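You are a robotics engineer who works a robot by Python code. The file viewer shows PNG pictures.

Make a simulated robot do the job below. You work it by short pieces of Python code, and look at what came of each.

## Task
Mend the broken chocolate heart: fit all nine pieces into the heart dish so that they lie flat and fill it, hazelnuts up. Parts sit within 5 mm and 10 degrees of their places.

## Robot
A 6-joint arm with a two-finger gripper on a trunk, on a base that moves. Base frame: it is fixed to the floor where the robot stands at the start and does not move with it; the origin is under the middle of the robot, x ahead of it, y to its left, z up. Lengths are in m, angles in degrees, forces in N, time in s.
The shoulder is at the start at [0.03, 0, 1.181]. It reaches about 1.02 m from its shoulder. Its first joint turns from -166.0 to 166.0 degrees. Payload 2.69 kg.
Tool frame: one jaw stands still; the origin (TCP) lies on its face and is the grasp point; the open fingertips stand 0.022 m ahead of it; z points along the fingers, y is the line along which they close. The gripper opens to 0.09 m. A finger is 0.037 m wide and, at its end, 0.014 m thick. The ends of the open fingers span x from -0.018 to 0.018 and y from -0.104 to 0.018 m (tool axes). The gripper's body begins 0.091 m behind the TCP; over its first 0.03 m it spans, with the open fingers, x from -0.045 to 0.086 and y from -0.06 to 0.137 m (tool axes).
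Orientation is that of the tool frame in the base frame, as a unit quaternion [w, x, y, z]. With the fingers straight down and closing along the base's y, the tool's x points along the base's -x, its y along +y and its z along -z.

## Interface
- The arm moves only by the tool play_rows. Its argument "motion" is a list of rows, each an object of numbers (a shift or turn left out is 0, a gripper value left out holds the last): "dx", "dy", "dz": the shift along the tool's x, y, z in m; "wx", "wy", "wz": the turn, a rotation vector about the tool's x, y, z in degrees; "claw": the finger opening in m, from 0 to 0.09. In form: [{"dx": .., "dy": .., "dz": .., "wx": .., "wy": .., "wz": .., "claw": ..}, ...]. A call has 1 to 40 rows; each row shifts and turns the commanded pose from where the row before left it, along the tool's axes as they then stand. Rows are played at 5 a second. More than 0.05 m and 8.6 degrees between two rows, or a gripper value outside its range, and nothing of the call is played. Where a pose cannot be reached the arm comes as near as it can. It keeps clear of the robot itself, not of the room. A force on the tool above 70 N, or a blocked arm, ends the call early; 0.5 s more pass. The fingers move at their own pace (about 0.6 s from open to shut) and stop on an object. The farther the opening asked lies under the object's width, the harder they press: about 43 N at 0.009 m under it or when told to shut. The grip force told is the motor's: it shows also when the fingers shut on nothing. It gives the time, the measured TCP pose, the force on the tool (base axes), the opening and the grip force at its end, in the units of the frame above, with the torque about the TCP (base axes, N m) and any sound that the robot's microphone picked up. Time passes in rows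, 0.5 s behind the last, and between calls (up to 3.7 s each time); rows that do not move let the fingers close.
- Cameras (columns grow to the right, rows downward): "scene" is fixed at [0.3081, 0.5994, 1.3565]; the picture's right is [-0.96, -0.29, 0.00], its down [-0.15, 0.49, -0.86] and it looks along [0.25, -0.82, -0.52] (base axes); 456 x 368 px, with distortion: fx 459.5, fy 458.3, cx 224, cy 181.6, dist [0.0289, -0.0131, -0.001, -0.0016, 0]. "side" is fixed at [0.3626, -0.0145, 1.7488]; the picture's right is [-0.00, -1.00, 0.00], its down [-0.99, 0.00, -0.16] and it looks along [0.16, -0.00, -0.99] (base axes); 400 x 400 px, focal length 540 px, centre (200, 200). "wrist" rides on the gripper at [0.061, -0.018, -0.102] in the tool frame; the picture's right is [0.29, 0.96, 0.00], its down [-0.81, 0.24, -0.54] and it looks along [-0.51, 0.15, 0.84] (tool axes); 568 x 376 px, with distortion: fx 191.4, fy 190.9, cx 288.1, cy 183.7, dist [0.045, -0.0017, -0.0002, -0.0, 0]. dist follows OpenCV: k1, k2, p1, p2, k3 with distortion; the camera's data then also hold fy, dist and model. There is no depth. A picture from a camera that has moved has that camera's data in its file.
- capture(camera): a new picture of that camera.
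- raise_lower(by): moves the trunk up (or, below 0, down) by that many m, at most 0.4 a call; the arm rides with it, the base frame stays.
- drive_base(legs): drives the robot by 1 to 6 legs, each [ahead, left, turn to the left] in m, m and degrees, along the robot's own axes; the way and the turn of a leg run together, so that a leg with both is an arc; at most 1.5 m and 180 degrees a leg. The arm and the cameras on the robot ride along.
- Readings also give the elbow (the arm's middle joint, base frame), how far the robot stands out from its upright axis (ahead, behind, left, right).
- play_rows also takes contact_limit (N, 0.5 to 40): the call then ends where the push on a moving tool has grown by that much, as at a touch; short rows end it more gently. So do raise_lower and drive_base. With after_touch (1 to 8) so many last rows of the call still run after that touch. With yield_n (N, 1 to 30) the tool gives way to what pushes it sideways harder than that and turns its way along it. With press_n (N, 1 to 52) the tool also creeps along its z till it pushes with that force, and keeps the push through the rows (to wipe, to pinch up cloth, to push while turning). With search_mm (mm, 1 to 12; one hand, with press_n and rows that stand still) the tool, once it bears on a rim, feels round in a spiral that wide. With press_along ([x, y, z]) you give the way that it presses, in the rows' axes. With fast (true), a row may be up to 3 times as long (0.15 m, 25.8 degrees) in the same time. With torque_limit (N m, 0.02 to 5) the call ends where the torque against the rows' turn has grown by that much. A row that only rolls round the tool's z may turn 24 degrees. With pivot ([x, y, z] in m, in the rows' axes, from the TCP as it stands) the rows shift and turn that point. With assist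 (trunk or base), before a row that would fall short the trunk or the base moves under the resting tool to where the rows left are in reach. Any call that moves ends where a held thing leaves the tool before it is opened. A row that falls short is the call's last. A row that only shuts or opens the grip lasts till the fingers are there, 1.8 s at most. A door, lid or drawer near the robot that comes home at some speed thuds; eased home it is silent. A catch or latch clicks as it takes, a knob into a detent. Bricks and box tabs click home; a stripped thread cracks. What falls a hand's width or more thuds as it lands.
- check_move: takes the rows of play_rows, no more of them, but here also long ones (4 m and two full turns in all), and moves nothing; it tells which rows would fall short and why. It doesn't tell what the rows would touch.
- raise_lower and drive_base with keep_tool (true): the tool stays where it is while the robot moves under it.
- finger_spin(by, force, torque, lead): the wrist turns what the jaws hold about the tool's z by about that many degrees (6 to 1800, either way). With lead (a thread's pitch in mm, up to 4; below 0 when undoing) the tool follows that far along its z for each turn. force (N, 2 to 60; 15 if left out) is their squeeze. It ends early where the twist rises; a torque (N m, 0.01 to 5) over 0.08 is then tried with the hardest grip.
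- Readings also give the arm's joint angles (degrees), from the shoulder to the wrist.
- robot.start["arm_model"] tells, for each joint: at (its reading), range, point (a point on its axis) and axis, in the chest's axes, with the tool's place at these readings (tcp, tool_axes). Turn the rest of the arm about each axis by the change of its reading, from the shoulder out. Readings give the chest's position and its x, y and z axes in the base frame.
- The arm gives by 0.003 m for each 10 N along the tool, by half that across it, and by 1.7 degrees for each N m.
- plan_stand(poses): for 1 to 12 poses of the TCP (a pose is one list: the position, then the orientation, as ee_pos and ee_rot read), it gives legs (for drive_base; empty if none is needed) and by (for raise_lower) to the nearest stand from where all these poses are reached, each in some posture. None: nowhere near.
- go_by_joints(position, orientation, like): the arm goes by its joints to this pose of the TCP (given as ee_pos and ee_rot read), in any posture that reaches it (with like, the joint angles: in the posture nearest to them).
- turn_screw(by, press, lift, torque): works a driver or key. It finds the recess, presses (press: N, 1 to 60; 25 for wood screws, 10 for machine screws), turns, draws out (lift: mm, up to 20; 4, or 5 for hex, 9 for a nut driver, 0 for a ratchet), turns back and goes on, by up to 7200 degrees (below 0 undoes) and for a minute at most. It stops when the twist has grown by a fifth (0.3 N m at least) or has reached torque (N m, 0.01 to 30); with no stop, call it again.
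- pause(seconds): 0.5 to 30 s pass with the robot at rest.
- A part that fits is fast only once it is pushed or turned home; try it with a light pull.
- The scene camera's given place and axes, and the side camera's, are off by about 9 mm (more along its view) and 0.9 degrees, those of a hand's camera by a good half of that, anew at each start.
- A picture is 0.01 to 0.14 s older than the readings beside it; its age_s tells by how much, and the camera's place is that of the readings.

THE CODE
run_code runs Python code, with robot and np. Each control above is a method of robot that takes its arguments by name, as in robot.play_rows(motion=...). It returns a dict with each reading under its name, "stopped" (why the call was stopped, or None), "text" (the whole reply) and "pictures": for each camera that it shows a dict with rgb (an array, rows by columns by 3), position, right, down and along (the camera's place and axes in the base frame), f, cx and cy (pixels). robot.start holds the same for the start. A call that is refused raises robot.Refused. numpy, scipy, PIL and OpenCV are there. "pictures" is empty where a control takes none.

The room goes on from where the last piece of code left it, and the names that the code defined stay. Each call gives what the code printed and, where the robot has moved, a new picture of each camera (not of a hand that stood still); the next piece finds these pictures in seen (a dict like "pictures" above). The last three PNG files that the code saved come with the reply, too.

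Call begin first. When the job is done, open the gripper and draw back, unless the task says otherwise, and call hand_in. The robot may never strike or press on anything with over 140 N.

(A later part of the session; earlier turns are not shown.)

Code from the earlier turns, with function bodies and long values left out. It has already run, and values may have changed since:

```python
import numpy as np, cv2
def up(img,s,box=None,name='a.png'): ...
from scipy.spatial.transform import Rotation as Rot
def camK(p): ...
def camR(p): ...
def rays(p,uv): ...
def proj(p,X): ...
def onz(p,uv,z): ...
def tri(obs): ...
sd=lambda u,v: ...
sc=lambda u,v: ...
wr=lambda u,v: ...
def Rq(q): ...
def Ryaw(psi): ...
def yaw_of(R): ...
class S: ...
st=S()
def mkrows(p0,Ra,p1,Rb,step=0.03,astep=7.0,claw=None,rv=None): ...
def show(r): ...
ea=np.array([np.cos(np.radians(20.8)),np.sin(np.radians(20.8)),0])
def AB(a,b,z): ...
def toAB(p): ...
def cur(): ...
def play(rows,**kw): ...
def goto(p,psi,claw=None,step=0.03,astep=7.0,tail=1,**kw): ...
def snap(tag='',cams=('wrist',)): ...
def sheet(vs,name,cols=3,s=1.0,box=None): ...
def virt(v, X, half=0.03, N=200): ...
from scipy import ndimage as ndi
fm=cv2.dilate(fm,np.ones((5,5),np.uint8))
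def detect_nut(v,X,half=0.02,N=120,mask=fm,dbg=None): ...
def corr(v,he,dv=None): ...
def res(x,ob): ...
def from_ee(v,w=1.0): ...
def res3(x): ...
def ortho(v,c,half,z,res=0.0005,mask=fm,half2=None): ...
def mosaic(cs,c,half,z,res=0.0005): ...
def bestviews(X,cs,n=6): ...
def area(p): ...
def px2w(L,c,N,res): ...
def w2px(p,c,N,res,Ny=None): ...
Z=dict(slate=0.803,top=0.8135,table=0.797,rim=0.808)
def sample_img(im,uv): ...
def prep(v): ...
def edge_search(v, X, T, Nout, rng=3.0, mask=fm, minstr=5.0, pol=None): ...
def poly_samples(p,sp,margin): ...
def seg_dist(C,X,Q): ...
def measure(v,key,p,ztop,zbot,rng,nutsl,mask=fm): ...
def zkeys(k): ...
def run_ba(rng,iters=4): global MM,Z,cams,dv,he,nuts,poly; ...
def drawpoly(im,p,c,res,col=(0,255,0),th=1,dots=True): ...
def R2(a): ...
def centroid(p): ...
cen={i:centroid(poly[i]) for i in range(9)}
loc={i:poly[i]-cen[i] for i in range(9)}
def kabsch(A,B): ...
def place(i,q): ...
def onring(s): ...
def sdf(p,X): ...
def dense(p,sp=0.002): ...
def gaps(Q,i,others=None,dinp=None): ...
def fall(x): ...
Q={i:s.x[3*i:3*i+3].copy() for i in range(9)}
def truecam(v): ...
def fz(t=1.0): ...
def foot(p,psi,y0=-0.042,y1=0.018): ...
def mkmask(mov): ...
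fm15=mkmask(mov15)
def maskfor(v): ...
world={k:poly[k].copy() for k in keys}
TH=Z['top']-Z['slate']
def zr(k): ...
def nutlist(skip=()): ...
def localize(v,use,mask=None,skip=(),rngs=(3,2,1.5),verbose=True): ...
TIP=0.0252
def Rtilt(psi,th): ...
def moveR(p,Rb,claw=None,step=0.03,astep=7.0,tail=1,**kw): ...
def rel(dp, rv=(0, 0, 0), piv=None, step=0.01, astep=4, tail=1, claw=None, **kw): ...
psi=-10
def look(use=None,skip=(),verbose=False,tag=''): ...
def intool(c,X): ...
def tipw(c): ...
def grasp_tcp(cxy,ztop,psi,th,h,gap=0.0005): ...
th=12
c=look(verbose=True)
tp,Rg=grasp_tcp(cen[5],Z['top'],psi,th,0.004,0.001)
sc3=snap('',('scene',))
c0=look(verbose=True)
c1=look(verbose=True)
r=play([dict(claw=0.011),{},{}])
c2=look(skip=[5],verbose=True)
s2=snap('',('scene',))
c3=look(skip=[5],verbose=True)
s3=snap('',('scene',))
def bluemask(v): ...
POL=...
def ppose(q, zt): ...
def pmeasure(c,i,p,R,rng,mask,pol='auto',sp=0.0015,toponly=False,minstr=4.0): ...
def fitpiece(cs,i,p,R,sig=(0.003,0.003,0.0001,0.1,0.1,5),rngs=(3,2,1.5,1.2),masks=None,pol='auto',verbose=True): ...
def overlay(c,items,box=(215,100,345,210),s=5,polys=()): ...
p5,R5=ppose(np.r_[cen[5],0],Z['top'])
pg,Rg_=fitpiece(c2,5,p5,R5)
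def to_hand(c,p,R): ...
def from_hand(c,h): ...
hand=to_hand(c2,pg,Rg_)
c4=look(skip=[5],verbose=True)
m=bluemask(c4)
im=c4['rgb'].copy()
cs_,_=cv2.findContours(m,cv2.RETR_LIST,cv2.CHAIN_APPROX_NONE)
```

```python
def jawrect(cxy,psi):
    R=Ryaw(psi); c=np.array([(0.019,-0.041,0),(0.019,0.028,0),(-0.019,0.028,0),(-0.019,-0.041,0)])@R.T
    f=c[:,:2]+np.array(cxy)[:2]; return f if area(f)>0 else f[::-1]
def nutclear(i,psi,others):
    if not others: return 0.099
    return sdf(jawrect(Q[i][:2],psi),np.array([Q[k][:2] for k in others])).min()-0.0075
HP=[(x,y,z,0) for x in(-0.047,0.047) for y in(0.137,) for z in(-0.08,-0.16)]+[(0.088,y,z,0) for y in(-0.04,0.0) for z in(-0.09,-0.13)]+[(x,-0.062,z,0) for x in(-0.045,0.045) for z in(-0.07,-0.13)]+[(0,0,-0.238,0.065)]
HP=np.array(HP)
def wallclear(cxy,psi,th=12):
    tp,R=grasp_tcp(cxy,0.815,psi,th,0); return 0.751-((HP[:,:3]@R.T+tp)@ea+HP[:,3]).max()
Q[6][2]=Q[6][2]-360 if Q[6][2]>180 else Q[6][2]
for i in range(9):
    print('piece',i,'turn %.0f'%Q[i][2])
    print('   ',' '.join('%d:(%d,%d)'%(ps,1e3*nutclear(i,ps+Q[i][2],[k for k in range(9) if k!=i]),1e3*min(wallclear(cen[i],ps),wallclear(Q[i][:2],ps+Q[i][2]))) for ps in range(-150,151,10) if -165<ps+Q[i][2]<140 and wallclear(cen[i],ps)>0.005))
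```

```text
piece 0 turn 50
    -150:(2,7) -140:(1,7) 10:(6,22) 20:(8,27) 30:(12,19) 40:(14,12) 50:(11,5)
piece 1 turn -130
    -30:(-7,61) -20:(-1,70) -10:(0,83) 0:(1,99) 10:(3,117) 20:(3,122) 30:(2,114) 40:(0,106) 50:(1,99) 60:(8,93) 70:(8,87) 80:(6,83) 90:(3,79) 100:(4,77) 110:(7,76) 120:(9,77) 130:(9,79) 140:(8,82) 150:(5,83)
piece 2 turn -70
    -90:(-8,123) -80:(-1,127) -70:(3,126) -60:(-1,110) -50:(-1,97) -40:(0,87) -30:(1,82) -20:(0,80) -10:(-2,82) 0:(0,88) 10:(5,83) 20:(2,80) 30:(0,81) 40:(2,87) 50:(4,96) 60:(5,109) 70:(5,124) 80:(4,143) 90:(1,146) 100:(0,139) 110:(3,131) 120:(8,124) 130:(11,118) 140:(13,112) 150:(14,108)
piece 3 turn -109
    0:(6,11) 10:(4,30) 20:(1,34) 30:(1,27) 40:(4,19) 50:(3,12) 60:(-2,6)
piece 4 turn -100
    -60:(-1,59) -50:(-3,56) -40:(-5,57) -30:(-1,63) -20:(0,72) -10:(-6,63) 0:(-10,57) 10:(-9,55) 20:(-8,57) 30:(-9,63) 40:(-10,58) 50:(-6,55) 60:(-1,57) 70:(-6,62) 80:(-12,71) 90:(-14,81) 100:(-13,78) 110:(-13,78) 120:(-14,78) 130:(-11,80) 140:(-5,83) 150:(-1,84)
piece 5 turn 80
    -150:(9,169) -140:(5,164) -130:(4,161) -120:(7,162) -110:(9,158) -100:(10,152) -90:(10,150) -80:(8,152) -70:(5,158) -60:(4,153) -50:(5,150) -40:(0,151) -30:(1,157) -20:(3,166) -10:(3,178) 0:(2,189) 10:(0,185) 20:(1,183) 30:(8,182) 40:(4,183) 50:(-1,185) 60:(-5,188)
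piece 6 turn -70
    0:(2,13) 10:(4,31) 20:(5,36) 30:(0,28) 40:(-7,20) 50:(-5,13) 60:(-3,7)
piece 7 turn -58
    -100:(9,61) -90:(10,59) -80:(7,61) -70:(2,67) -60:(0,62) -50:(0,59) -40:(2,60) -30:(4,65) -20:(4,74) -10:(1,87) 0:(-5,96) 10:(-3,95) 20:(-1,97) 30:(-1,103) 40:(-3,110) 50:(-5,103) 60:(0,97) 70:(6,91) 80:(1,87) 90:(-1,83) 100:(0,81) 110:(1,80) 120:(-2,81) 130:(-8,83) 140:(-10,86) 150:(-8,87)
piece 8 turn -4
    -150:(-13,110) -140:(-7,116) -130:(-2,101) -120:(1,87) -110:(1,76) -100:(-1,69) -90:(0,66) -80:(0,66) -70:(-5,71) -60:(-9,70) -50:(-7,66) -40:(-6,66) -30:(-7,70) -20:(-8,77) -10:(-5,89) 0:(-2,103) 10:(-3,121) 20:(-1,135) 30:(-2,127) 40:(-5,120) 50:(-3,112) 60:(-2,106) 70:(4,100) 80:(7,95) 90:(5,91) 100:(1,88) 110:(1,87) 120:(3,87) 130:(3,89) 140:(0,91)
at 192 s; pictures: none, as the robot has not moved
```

```python
import itertools, functools
PS=np.arange(-140,146,2)
tabs={}
for i in range(9):
    ok=[ps for ps in PS if -150<ps+Q[i][2]<135 and min(wallclear(cen[i],ps),wallclear(Q[i][:2],ps+Q[i][2]))>0.02]
    if i==5: ok=[-10]
    tabs[i]=(np.array(ok),np.array([[nutclear(i,ps+Q[i][2],[k]) if k!=i else 0.099 for k in range(9)] for ps in ok]))
@functools.lru_cache(None)
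def bestpsi(i,placed):
    ok,T=tabs[i]; c=T[:,list(placed)].min(1) if placed else np.full(len(ok),0.099)
    sc_=np.minimum(c,0.012)-1e-5*(np.abs(ok-20)+np.abs(ok+Q[i][2]-0))/4; k=sc_.argmax(); return int(ok[k]),round(c[k]*1e3,1)
out=[]
for perm in itertools.permutations([0,1,2,3,4,6,7,8]):
    o=(5,)+perm; L=[bestpsi(i,frozenset(o[:n])) for n,i in enumerate(o)]
    cl=sorted(min(l[1],12) for l in L); out.append((cl[0]+0.2*cl[1]+0.1*sum(cl[2:5]),o,L))
out.sort(key=lambda t:-t[0])
for t in out[:3]: print(t)
for last in (6,0,1,2,3,7): print(last,[t for t in out if t[1][-1]==last][0])
rel([0,0,0.035],step=0.007); show(st.last)
r=robot.raise_lower(by=-0.15,keep_tool=True); st.last=r; print(r['text'])
c=look(skip=[5],verbose=True); fitpiece(c,5,*from_hand(c,hand),sig=(.002,.002,.001,3,3,3))
```

```text
(np.float64(13.86), (5, 0, 1, 2, 3, 6, 8, 4, 7), [(-10, np.float64(99.0)), (10, np.float64(61.2)), (66, np.float64(12.5)), (134, np.float64(12.3)), (20, np.float64(17.1)), (12, np.float64(8.7)), (-140, np.float64(11.5)), (14, np.float64(8.8)), (-90, np.float64(10.5))])
(np.float64(13.86), (5, 0, 1, 3, 2, 6, 8, 4, 7), [(-10, np.float64(99.0)), (10, np.float64(61.2)), (66, np.float64(12.5)), (20, np.float64(17.1)), (134, np.float64(12.3)), (12, np.float64(8.7)), (-140, np.float64(11.5)), (14, np.float64(8.8)), (-90, np.float64(10.5))])
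(np.float64(13.86), (5, 0, 1, 3, 6, 2, 8, 4, 7), [(-10, np.float64(99.0)), (10, np.float64(61.2)), (66, np.float64(12.5)), (20, np.float64(17.1)), (12, np.float64(8.7)), (134, np.float64(12.3)), (-140, np.float64(11.5)), (14, np.float64(8.8)), (-90, np.float64(10.5))])
6 (np.float64(11.459999999999999), (5, 0, 1, 2, 3, 4, 7, 8, 6), [(-10, np.float64(99.0)), (10, np.float64(61.2)), (66, np.float64(12.5)), (134, np.float64(12.3)), (20, np.float64(17.1)), (20, np.float64(26.7)), (82, np.float64(12.2)), (98, np.float64(8.8)), (18, np.float64(6.1))])
0 (np.float64(13.83), (5, 1, 2, 3, 6, 8, 4, 7, 0), [(-10, np.float64(99.0)), (66, np.float64(12.5)), (22, np.float64(12.9)), (20, np.float64(17.1)), (12, np.float64(8.7)), (28, np.float64(12.4)), (14, np.float64(8.8)), (-90, np.float64(10.5)), (28, np.float64(11.2))])
1 (np.float64(13.6), (5, 0, 2, 3, 6, 8, 4, 7, 1), [(-10, np.float64(99.0)), (10, np.float64(61.2)), (-6, np.float64(12.3)), (20, np.float64(17.1)), (12, np.float64(8.7)), (-140, np.float64(11.5)), (14, np.float64(8.8)), (-90, np.float64(10.5)), (126, np.float64(9.4))])
2 (np.float64(13.86), (5, 0, 1, 3, 6, 8, 4, 7, 2), [(-10, np.float64(99.0)), (10, np.float64(61.2)), (66, np.float64(12.5)), (20, np.float64(17.1)), (12, np.float64(8.7)), (-140, np.float64(11.5)), (14, np.float64(8.8)), (-90, np.float64(10.5)), (134, np.float64(12.3))])
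3 (np.float64(10.46), (5, 0, 1, 2, 6, 8, 4, 7, 3), [(-10, np.float64(99.0)), (10, np.float64(61.2)), (66, np.float64(12.5)), (134, np.float64(12.3)), (6, np.float64(9.1)), (-140, np.float64(11.5)), (14, np.float64(8.8)), (64, np.float64(11.4)), (6, np.float64(5.5))])
7 (np.float64(13.86), (5, 0, 1, 2, 3, 6, 8, 4, 7), [(-10, np.float64(99.0)), (10, np.float64(61.2)), (66, np.float64(12.5)), (134, np.float64(12.3)), (20, np.float64(17.1)), (12, np.float64(8.7)), (-140, np.float64(11.5)), (14, np.float64(8.8)), (-90, np.float64(10.5))])
pos [0.4904 0.0395 0.8791] yaw -10.15 zax [ 0.0322  0.2048 -0.9783] F [-0.1, -0.3, -0.7] w 0.013 g 10.3 J [1.2, 41.6, 0.0, 120.8, 37.9, 19.7, -27.2] stop None
time: 196.6
ee_pos: [0.4905, 0.0395, 0.8795]
ee_rot: [0.007, 0.088, 0.991, 0.105]
ft_force: [-0.1, -0.2, -0.8]
wrist_torque: [0.0, -0.02, -0.01]
width: 0.013
grasp_force: 9.9
joint angles: [1.2, 23.1, 0.0, 120.3, 20.4, 36.6, -7.6]
elbow: [0.2258, -0.0053, 1.3905]
trunk travel left (down, up): [-0.1, 0.44]
robot x, y, heading: [0.0022, -0.0002, -0.0]
stands out: [0.568, 0.27, 0.27, 0.27]
chest position: [0.0027, 0.001, 1.0326]
chest axes: [[1.0, 0.0, -0.0027], [0.0, 1.0, 0.0], [0.0027, 0.0, 1.0]]
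loc 89 n 218 mad 0.16 tcp [0.4905 0.0389 0.8791] yaw -10.07 zax [0.0323 0.2074] minus reading mm [ 0.09 -0.59 -0.17]
piece 5 n 51 edges [ 3 32  7  0  9] mad 0.06 shift mm [ 0.68  0.07 -0.94] deg [-0.84  2.39 -0.16] sd [0.17 0.2  0.51] [2.22 1.08 0.8 ]
at 197 s; pictures: scene, wrist, side
```

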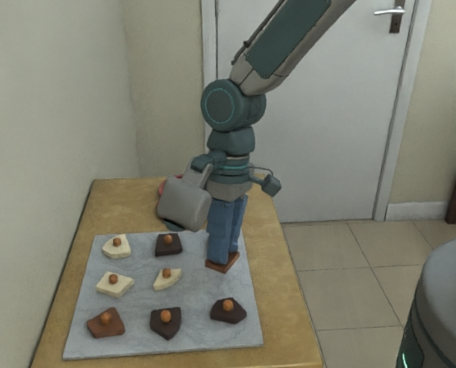

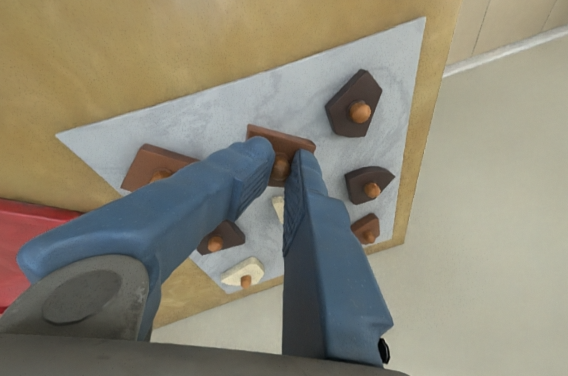

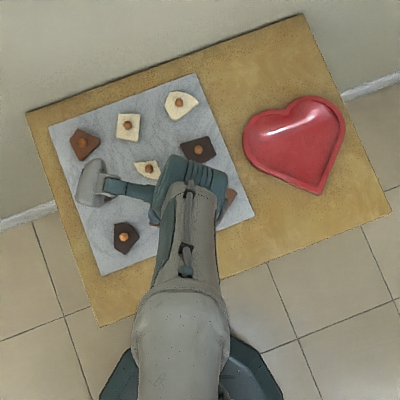

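```python
def tool_for(hand,q,zt):
    p,R=ppose(q,zt); tR=R@hand[1].T; return p-tR@hand[0],tR
def carry(p,Rb,step=0.02,astep=5):
    p0,Ra=cur(); J=st.last['joint angles']
    y0=yaw_of(Ra); y1=yaw_of(Rb)
    if abs(y1-y0)>150:
        Rm=Rot.from_euler('z',(y1-y0)/2,degrees=True).as_matrix()@Ra; pm=(p0+p)/2
        rows=mkrows(p0,Ra,pm,Rm,step,astep)+mkrows(pm,Rm,np.array(p),Rb,step,astep)
    else: rows=mkrows(p0,Ra,np.array(p),Rb,step,astep)
    if len(rows)<=40:
        t=robot.check_move(motion=rows)['text']
        if 'every row' not in t: raise RuntimeError(t)
    return play(rows+[{}])
ZD=Z['floor']+TH
rel([0,0,0.01])
tp,tR=tool_for(hand,Q[5],ZD+0.047); carry(tp,tR); show(st.last)
tp,tR=tool_for(hand,Q[5],ZD+0.02); moveR(tp,tR,step=0.008); show(st.last)
c=look(skip=[5],verbose=True); pp=from_hand(c,hand); print(pp[0],Rot.from_matrix(pp[1]).as_euler('xyz',degrees=True))
pf=fitpiece(c,5,*pp,sig=(.002,.002,.001,3,3,3),pol=None)
sheet([overlay(c,[(5,*pp)],box=(170,60,400,260),s=4,polys=[(world['din'],Z['rim'],(255,255,0)),(world['dout'],Z['rim'],(255,255,0))])],'a.png',1)
```

```text
STOPPED: stopped in row 3: the held thing left the tool; the commanded pose is now the measured one
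pos [0.4977 0.0196 0.8898] yaw -3.92 zax [ 0.0091  0.2086 -0.978 ] F [0.5, -0.9, 0.5] w 0.0104 g 0.1 J [3.8, 23.2, 0.0, 117.8, 18.8, 40.6, -14.5] stop stopped in row 3: the held thing left the tool; the commanded pose is now the measured one
pos [ 0.5705 -0.2209  0.8633] yaw 67.86 zax [-0.1978  0.0731 -0.9775] F [0.4, 0.0, 0.7] w 0.0104 g 0.1 J [22.1, 44.1, 0.0, 83.8, -0.3, 64.0, -89.7] stop None
loc 90 n 127 mad 0.30 tcp [ 0.5711 -0.2212  0.8627] yaw 67.76 zax [-0.1923  0.0736] minus reading mm [ 0.8  -0.1  -1.04]
[ 0.5741 -0.2233  0.836 ] [-0.3042 -0.0105 79.3676]
piece 5 n 9 edges [4 3 0 0 2] mad 0.27 shift mm [ 1.7  -0.76 -0.2 ] deg [-0.26 -1.27  3.06] sd [0.7  0.48 0.88] [2.16 2.74 1.15]
at 207 s; pictures: scene, wrist, side, a.png
```

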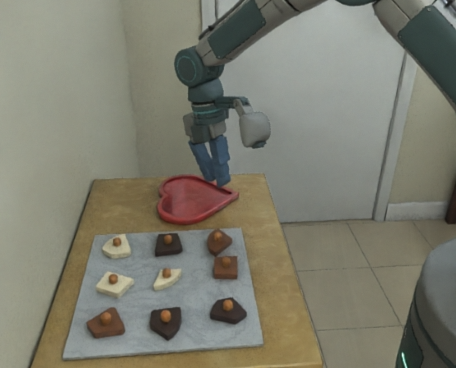

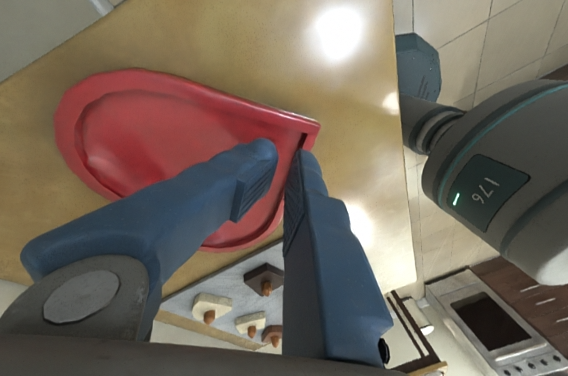

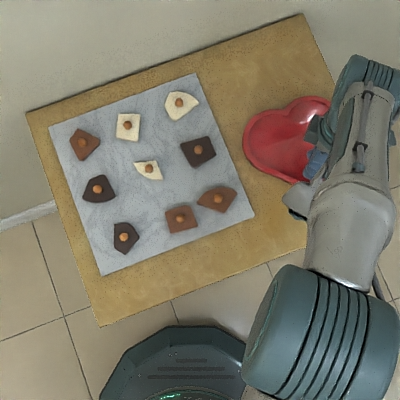

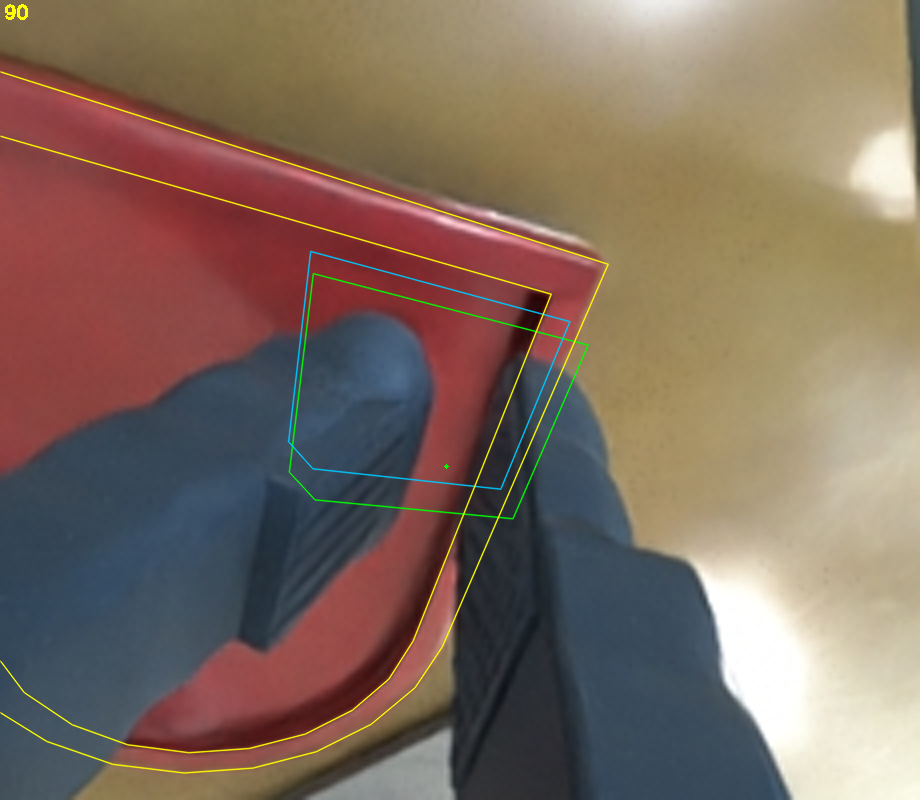

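```python
class Stop(Exception): pass
def play(rows,**kw):
    r=None
    for i in range(0,len(rows),40):
        r=robot.play_rows(motion=rows[i:i+40],**kw); st.last=r
        if 'sound' in r['text'] or 'short' in r['text']: print(r['text'])
        if r['stopped']:
            if 'contact_limit' in kw and 'changed by as much' in r['stopped']: print('  touch:',r['stopped'][:18]); break
            print(r['text']); raise Stop(r['stopped'])
    return r
rel([0,0,0.04],claw=0.09)
ov=[]
for a,b,z,psi_ in [(0.50,-0.20,0.89,65),(0.52,-0.17,0.885,20.8),(0.47,-0.21,0.885,-25),(0.47,-0.23,0.885,-69)]:
    goto(AB(a,b,z),psi_); ov.append(look(skip=[5,2],verbose=True))
im=mosaic(ov,(0.51,-0.02),0.08,Z['top'],0.0002); drawpoly(im,world[2],(0.51,-0.02),0.0002);drawpoly(im,world[5],(0.51,-0.02),0.0002); up(im,1,None,'a.png')
sheet(ov,'b.png',2)
```

```text
loc 91 n 290 mad 0.17 tcp [ 0.5379 -0.0101  0.8897] yaw 64.96 zax [0.0019 0.0009] minus reading mm [ 0.77  0.67 -0.79]
loc 92 n 317 mad 0.16 tcp [0.5477 0.026  0.8836] yaw 20.64 zax [0.0029 0.001 ] minus reading mm [ 0.65  0.61 -0.77]
loc 93 n 248 mad 0.18 tcp [ 0.5149 -0.0295  0.8845] yaw -25.01 zax [-0.004  -0.0013] minus reading mm [-0.68 -0.39 -0.4 ]
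loc 94 n 265 mad 0.16 tcp [ 0.5202 -0.0483  0.8846] yaw -68.80 zax [-0.0032  0.0054] minus reading mm [ 0.05 -0.12 -0.36]
at 219 s; pictures: scene, wrist, side, a.png, b.png
```

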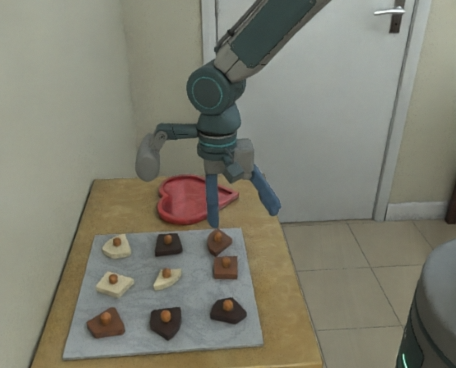

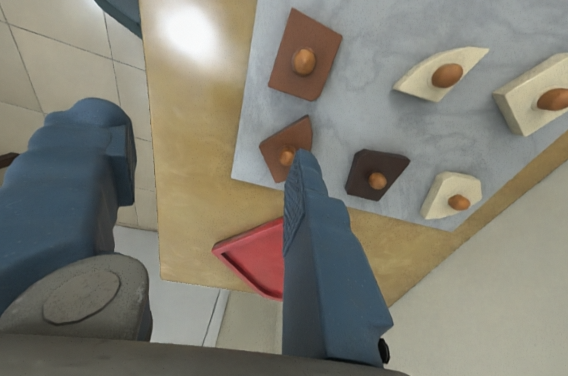

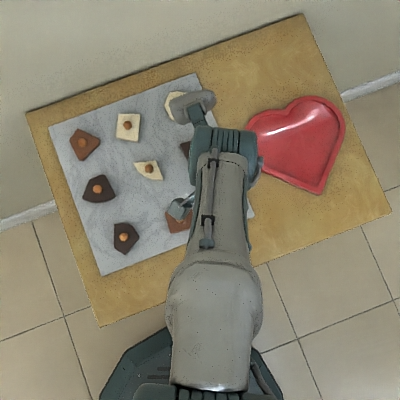

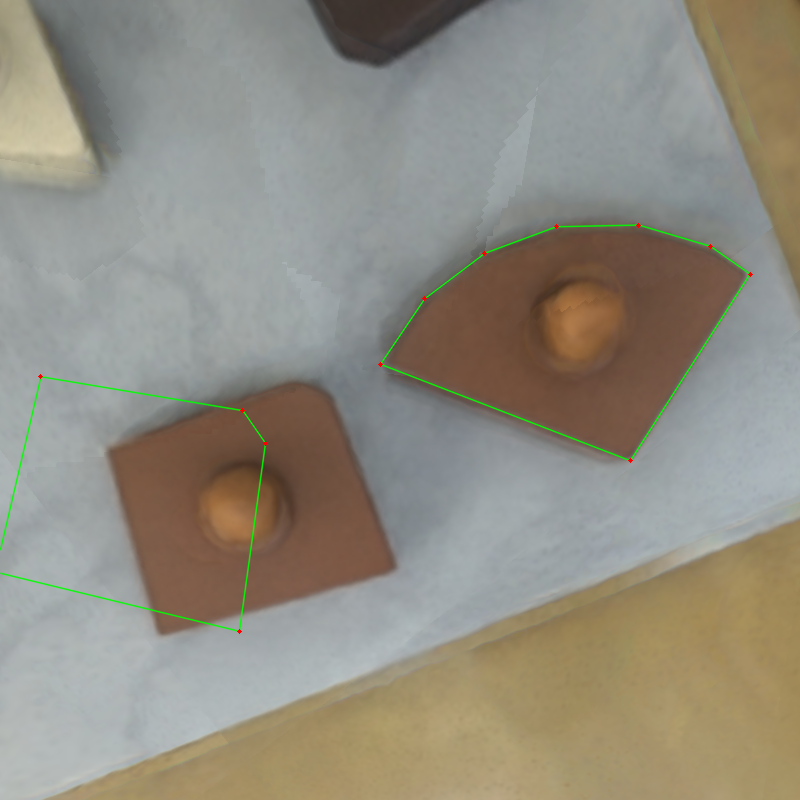

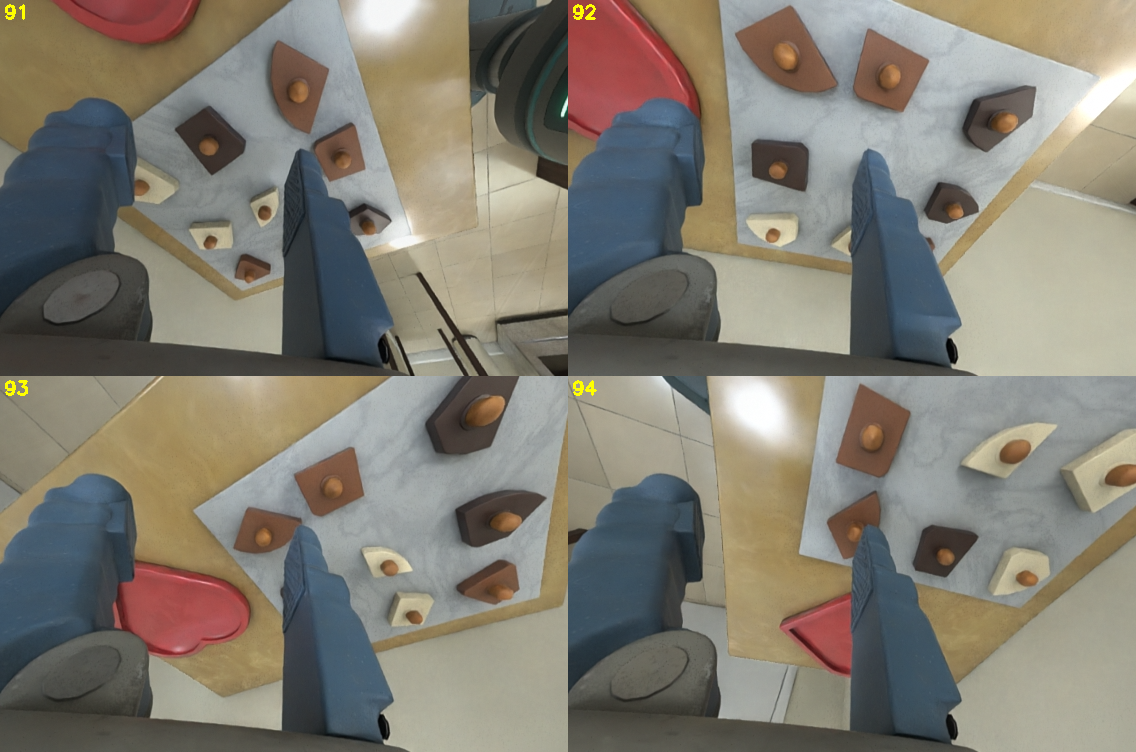

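```python
pose={i:np.r_[cen[i],0.0] for i in range(9)}
def setpose(i,p,R):
    pose[i]=np.r_[p[:2],np.degrees(np.arctan2(R[1,0]-R[0,1],R[0,0]+R[1,1]))]; world[i]=place(i,pose[i])
def refit(cs,i,sig=(0.003,0.003,0.0001,0.05,0.05,5),**kw):
    setpose(i,*fitpiece(cs,i,*ppose(pose[i],zr(i)[0]),sig=sig,**kw))
pose[5]=np.r_[0.51-(508-399.5)*0.0002,-0.02-(248-399.5)*0.0002,28]
refit(ov,5,rngs=(5,3,2,1.5)); refit(ov,5); print(pose[5]); fitpiece(ov,2,*ppose(pose[2],Z['top']))
def down_touch(d,lim=3.0,step=0.001):
    p0,R=cur(); r=play(mkrows(p0,R,p0+[0,0,-d],R,step=step),contact_limit=lim); return bool(r['stopped'])
def approach(i,psi,th,op=0.019,gap=0.0005):
    zt=zr(i)[0]
    tp,Rg=grasp_tcp(pose[i][:2],zt,psi,th,0.024,gap)
    p0=cur()[0]
    if np.linalg.norm(p0[:2]-tp[:2])>0.01:
        if p0[2]<tp[2]+0.015: rel([0,0,tp[2]+0.02-p0[2]])
        play([dict(claw=op)]); carry(tp+[0,0,0.02],Rg,0.03,7)
    moveR(tp,Rg,claw=op,step=0.01,astep=3)
    c=look(skip=[i]); refit(c,i,sig=(0.001,0.001,0.0001,0.05,0.05,1.5),verbose=False)
    for h in (0.014,0.004):
        tp,Rg=grasp_tcp(pose[i][:2],zt,psi,th,h,gap)
        rel(tp-c['tp'],step=0.004,contact_limit=4.5); c=look(skip=[i])
    for k in range(3):
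        e=tp-c['tp']
        if np.linalg.norm(e[:2])<0.0006: break
        rel(np.r_[e[:2],0]); c=look(skip=[i])
    print('approach err mm',np.round((tp-c['tp'])*1e3,2))
    return c
def tiph(c,i): return (tipw(c)[2]-zr(i)[0])*1e3
psi=10
c=approach(5,psi,12)
print(down_touch(0.007)); c=look(skip=[5]); print('tip h',tiph(c,5))
for k in range(5):
    play([dict(claw=0.0105),{},{}]); F=fz(0.6); c=look(skip=[5]); print('tip h %.2f'%tiph(c,5),'w',st.last['width'],'g',st.last['grasp_force'],'F',F)
    play([dict(claw=0.018),{},{}]); rel([0,0,0.0011])
```

```text
piece 5 n 416 edges [ 99 128  96  16  77] mad 0.18 shift mm [ 0.3   0.2  -0.08] deg [-0.01  0.01  1.18] sd [0.03 0.03 0.08] [0.05 0.05 0.1 ]
piece 5 n 413 edges [ 99 128  96  15  75] mad 0.19 shift mm [-0.    0.   -0.08] deg [-0.01  0.01  0.01] sd [0.03 0.03 0.08] [0.05 0.05 0.1 ]
[ 0.4886  0.0105 29.1819]
piece 2 n 379 edges [112  16  24  19  24  21  27 136] mad 0.17 shift mm [ 0.07  0.   -0.11] deg [0.03 0.02 0.09] sd [0.03 0.04 0.08] [0.1  0.1  0.09]
approach err mm [-0.5   0.22 -0.6 ]
  touch: stopped in row 6: 
True
tip h 0.8633003111235826
tip h 1.16 w 0.0132 g 11.3 F [ 0.1 -0.1  1.8]
tip h 2.06 w 0.013 g 12.0 F [ 0.2 -0.3  0.2]
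tip h 3.75 w 0.0122 g 6.0 F [-0.4  0.2  1.1]
tip h 4.39 w 0.0121 g 7.3 F [ 0.2  0.4 -0.2]
tip h 5.88 w 0.0099 g 0.2 F [-0.1  0.  -0.9]
at 248 s; pictures: scene, wrist, side
```

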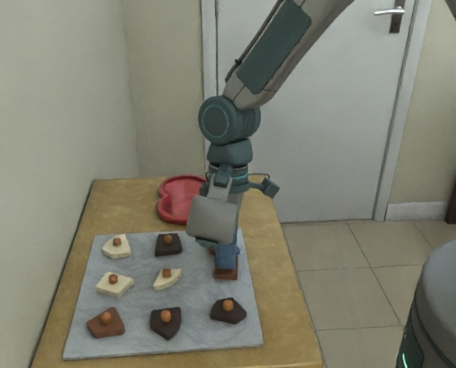

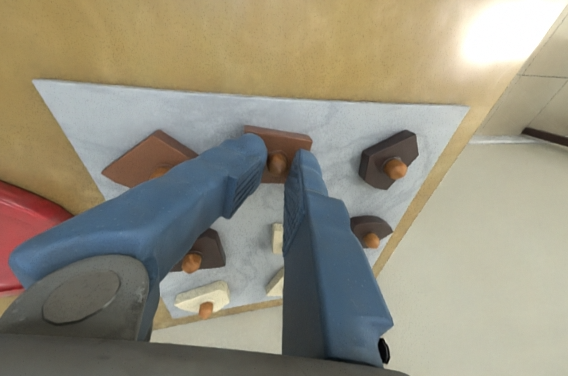

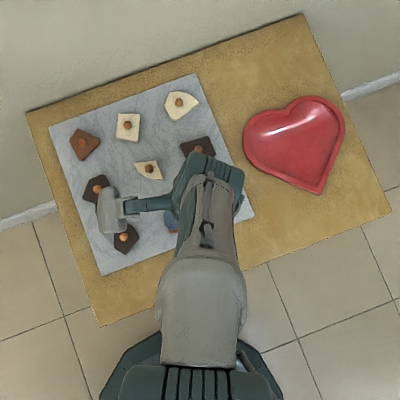

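```python
rel([0,0,0.02]); c=look(skip=[5]); refit(c,5)
def grip(i,psi,th,w,op=0.019):
    c=approach(i,psi,th,op)
    t=down_touch(0.007); c=look(skip=[i]); print('touched',t,'tip h %.2f'%tiph(c,i))
    play([dict(claw=0.0155),{},{}])
    t=down_touch(0.003); F=fz(0.6); c=look(skip=[i]); print('touched',t,'tip h %.2f'%tiph(c,i),F)
    refit(c,i,sig=(0.001,0.001,0.0001,0.05,0.05,1.5))
    play([dict(claw=w),{},{},{}]); F=fz(0.6); c=look(skip=[i]); print('tip h %.2f'%tiph(c,i),'w',st.last['width'],'g',st.last['grasp_force'],'F',F)
    p,R=fitpiece(c,i,*ppose(pose[i],zr(i)[0]),sig=(0.002,0.002,0.0001,0.05,0.05,2),rngs=(4,3,2,1.5)); setpose(i,p,R)
    return c,to_hand(c,p,R)
cg,hand=grip(5,psi,15,0.008)
def slipcheck(tag=''):
    c=look(skip=[held]); print(tag,'w',st.last['width'],'g',st.last['grasp_force'],end=' '); fitpiece(c,held,*from_hand(c,hand),sig=(.002,.002,.001,3,3,3)); return c
held=5
rel([0,0,0.0035],step=0.002); cs=[cg,slipcheck('lift')]
for k in range(2):
    rel([0,0.02,0],step=0.005); rel([0,-0.02,0],step=0.005); cs.append(slipcheck('slow'))
sheet(cs,'a.png',2,5,(215,100,345,210))
```

```text
piece 5 n 66 edges [10 32  9  0 15] mad 0.24 shift mm [-0.91  0.88 -0.03] deg [-0.    0.   -1.92] sd [0.09 0.15 0.1 ] [0.05 0.05 0.32]
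approach err mm [-0.16 -0.1  -0.71]
  touch: stopped in row 8: 
touched True tip h 1.28
  touch: stopped in row 3: 
touched True tip h 0.78 [-0.2 -0.6  1.3]
piece 5 n 50 edges [ 3 32  4  0 11] mad 0.07 shift mm [-0.23  0.59 -0.02] deg [-0.    0.    0.04] sd [0.08 0.18 0.1 ] [0.05 0.05 0.27]
tip h 1.32 w 0.0127 g 25.6 F [ 0.3 -0.2  2.4]
piece 5 n 48 edges [ 4 32  3  0  9] mad 0.10 shift mm [-0.06  1.02 -0.01] deg [-0.    0.    0.89] sd [0.09 0.18 0.1 ] [0.05 0.05 0.29]
lift w 0.0127 g 25.3 piece 5 n 50 edges [ 4 32  5  0  9] mad 0.09 shift mm [ 0.18  0.29 -0.5 ] deg [-0.76  0.86 -0.17] sd [0.18 0.28 0.53] [2.37 0.91 0.92]
slow w 0.0127 g 25.0 piece 5 n 48 edges [ 4 32  3  0  9] mad 0.08 shift mm [ 0.1   0.19 -0.35] deg [-0.84  0.98 -0.12] sd [0.18 0.28 0.54] [2.36 0.9  0.92]
slow w 0.0127 g 25.0 piece 5 n 49 edges [ 4 32  4  0  9] mad 0.10 shift mm [ 0.14  0.24 -0.41] deg [-0.74  0.85 -0.14] sd [0.18 0.29 0.53] [2.37 0.92 0.92]
at 271 s; pictures: scene, wrist, side, a.png
```

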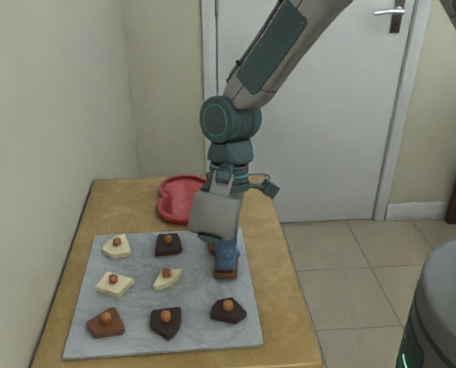

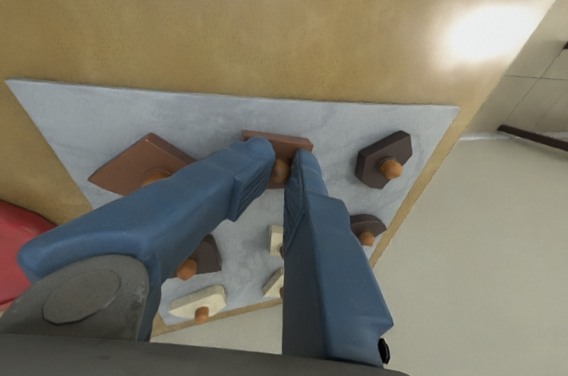

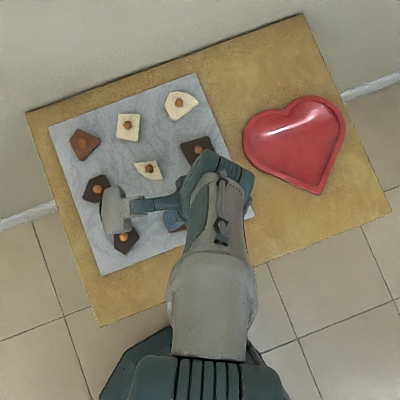

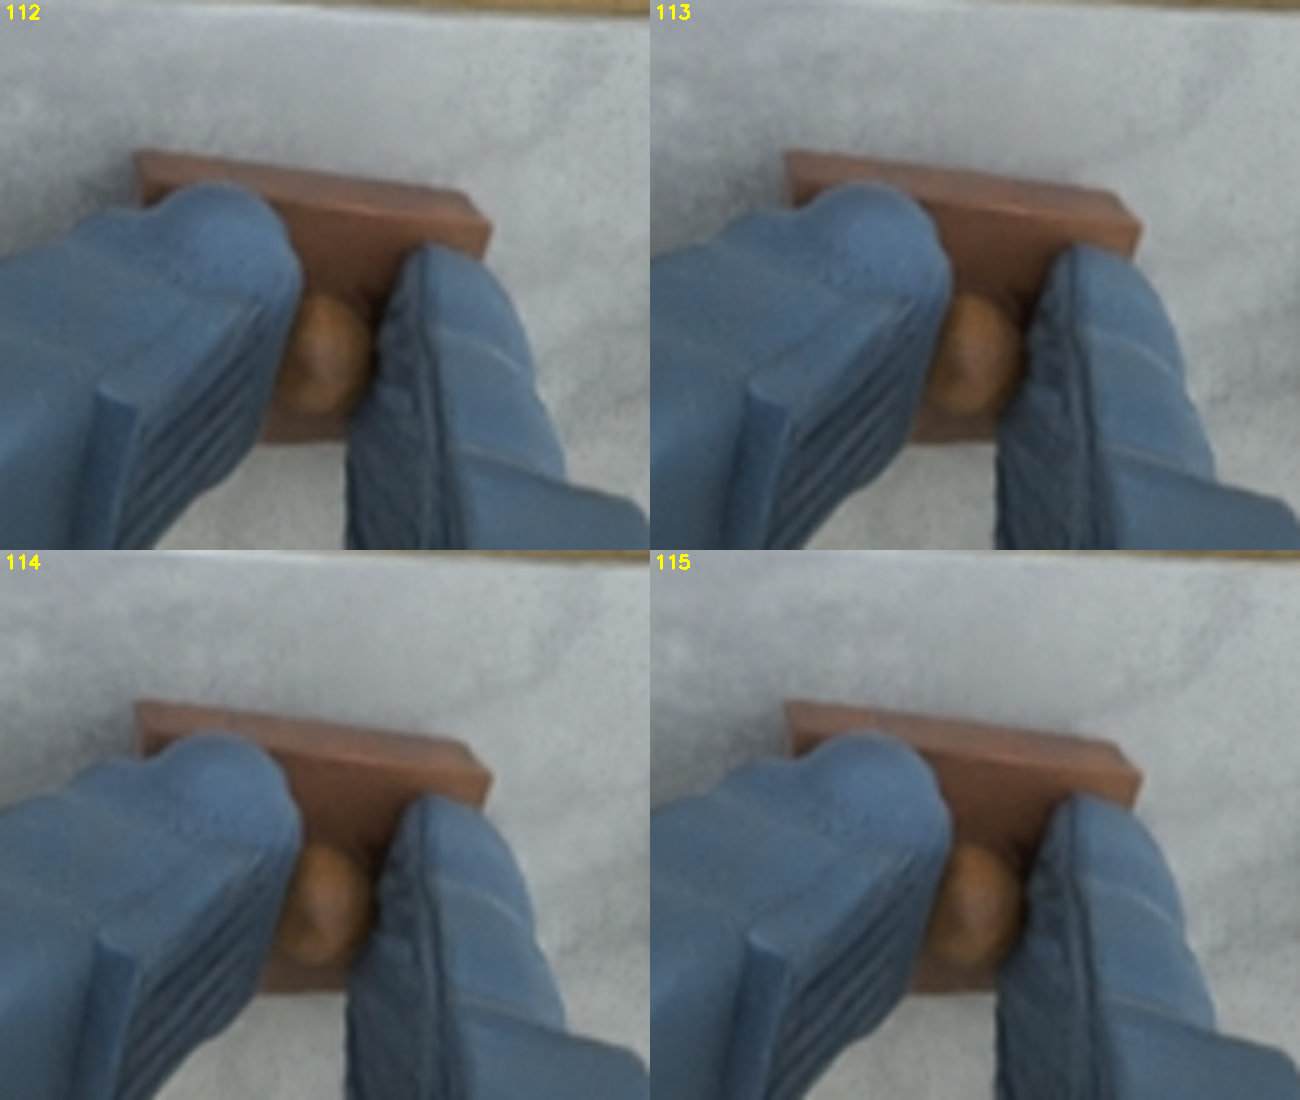

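```python
rel([0,0.005,0.0015],step=0.002); cs=[]
for k in range(3):
    rel([0,0.02,0],(0,0,-5),step=0.021,astep=5.1); rel([0,-0.02,0],(0,0,5),step=0.021,astep=5.1); cs.append(slipcheck('quick y'))
rel([0,0.015,0],step=0.005)
for k in range(3):
    rel([0.018,0,0],(0,0,5),step=0.021,astep=5.1); rel([-0.018,0,0],(0,0,-5),step=0.021,astep=5.1); cs.append(slipcheck('quick x'))
sheet(cs,'a.png',3,3.5,(215,100,345,210))
```

```text
quick y w 0.0127 g 25.2 piece 5 n 50 edges [ 4 32  5  0  9] mad 0.09 shift mm [ 0.15  0.15 -0.34] deg [-0.8   1.07 -0.22] sd [0.18 0.26 0.52] [2.37 0.89 0.92]
quick y w 0.0127 g 25.6 piece 5 n 50 edges [ 4 32  5  0  9] mad 0.09 shift mm [ 0.18  0.13 -0.33] deg [-0.78  1.01 -0.27] sd [0.18 0.26 0.52] [2.38 0.89 0.92]
quick y w 0.0127 g 25.8 piece 5 n 49 edges [ 3 32  5  0  9] mad 0.08 shift mm [ 0.23  0.16 -0.4 ] deg [-0.88  1.15 -0.32] sd [0.18 0.27 0.54] [2.4  0.93 0.94]
quick x w 0.0127 g 25.2 piece 5 n 50 edges [ 4 32  5  0  9] mad 0.08 shift mm [ 0.15  0.23 -0.47] deg [-0.67  0.95 -0.19] sd [0.18 0.26 0.52] [2.36 0.89 0.92]
quick x w 0.0127 g 25.4 piece 5 n 49 edges [ 4 32  4  0  9] mad 0.08 shift mm [ 0.15  0.21 -0.46] deg [-0.75  0.93 -0.24] sd [0.18 0.26 0.53] [2.36 0.89 0.92]
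quick x w 0.0127 g 25.2 piece 5 n 50 edges [ 4 32  5  0  9] mad 0.06 shift mm [ 0.14  0.29 -0.52] deg [-0.74  0.86 -0.14] sd [0.18 0.26 0.52] [2.36 0.89 0.91]
at 285 s; pictures: scene, wrist, side, a.png
```

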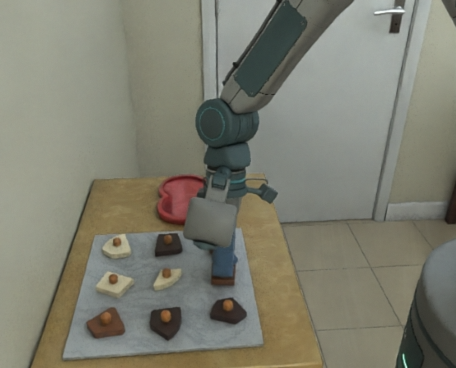

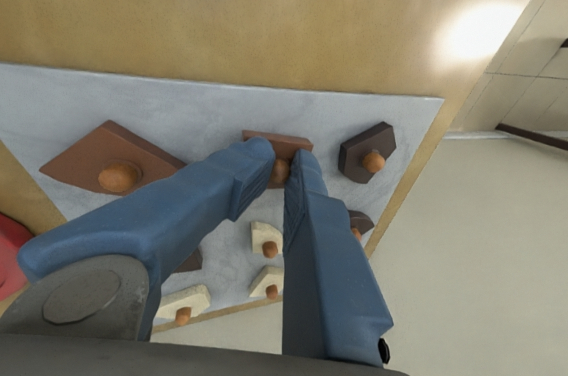

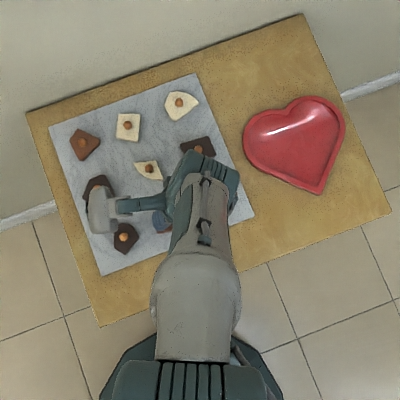

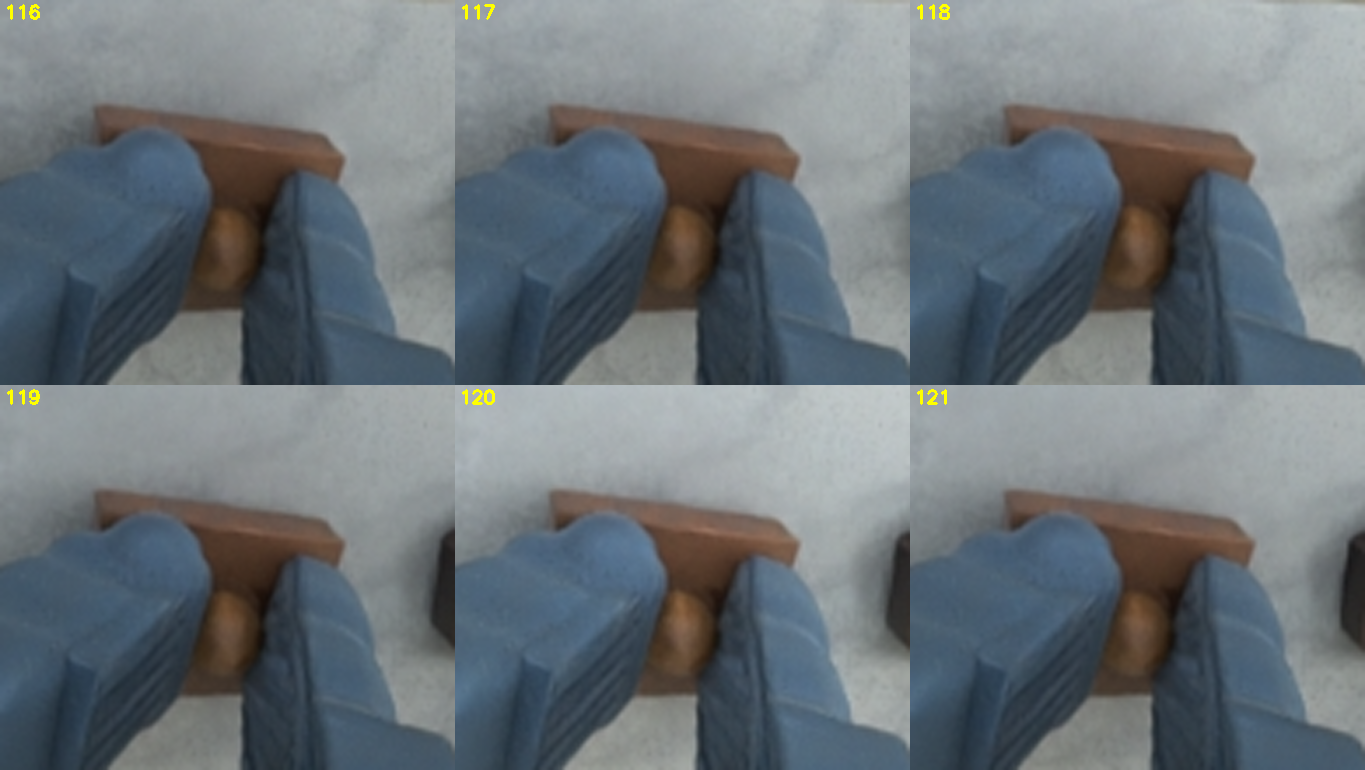

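```python
def held_pose(c): return from_hand(c,hand)
def transport(i,q,hz=0.034,step=0.008,astep=2.5):
    c=look(skip=[i]); p,R=held_pose(c)
    rel([0,0,ZD+hz-p[2]],step=0.004)
    tp,tR=tool_for(hand,q,ZD+hz); carry(tp,tR,step,astep); show(st.last)
transport(5,Q[5]+[0.003,0.002,0])
tp,tR=tool_for(hand,Q[5]+[0.003,0.002,0],ZD+0.012); moveR(tp,tR,step=0.004); show(st.last)
c=look(skip=[5],verbose=True); pp=from_hand(c,hand); print(pp[0],Rot.from_matrix(pp[1]).as_euler('xyz',degrees=True))
pf=fitpiece(c,5,*pp,sig=(.002,.002,.001,3,3,3),pol=None)
def dishpolys(): return [(world['din'],Z['rim'],(255,255,0)),(world['dout'],Z['rim'],(255,255,0))]
sheet([overlay(c,[(5,*pp)],box=(200,90,370,230),s=5,polys=dishpolys()),overlay(c,[],box=(200,90,370,230),s=5)],'a.png',2)
```

```text
pos [ 0.5756 -0.2197  0.8766] yaw 61.77 zax [-0.2267  0.1163 -0.967 ] F [0.6, 0.0, 0.3] w 0.0127 g 25.3 J [22.4, 45.0, 0.0, 79.9, 1.3, 69.7, -84.7] stop None
pos [ 0.5751 -0.2197  0.8536] yaw 62.19 zax [-0.2308  0.1178 -0.9658] F [-0.4, -0.5, -0.7] w 0.0127 g 25.3 J [22.5, 46.9, 0.0, 80.2, 1.2, 67.7, -85.4] stop None
loc 123 n 111 mad 0.23 tcp [ 0.5752 -0.2212  0.8535] yaw 62.16 zax [-0.2283  0.1173] minus reading mm [-0.04 -1.54 -0.26]
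[ 0.5781 -0.2219  0.8279] [-0.2389  0.0498 79.8967]
piece 5 n 47 edges [ 0 32  5  0 10] mad 0.15 shift mm [-0.81  0.76 -0.33] deg [-2.09  0.26 -0.8 ] sd [0.21 0.3  0.88] [1.64 2.4  0.97]
at 298 s; pictures: scene, wrist, side, a.png
```

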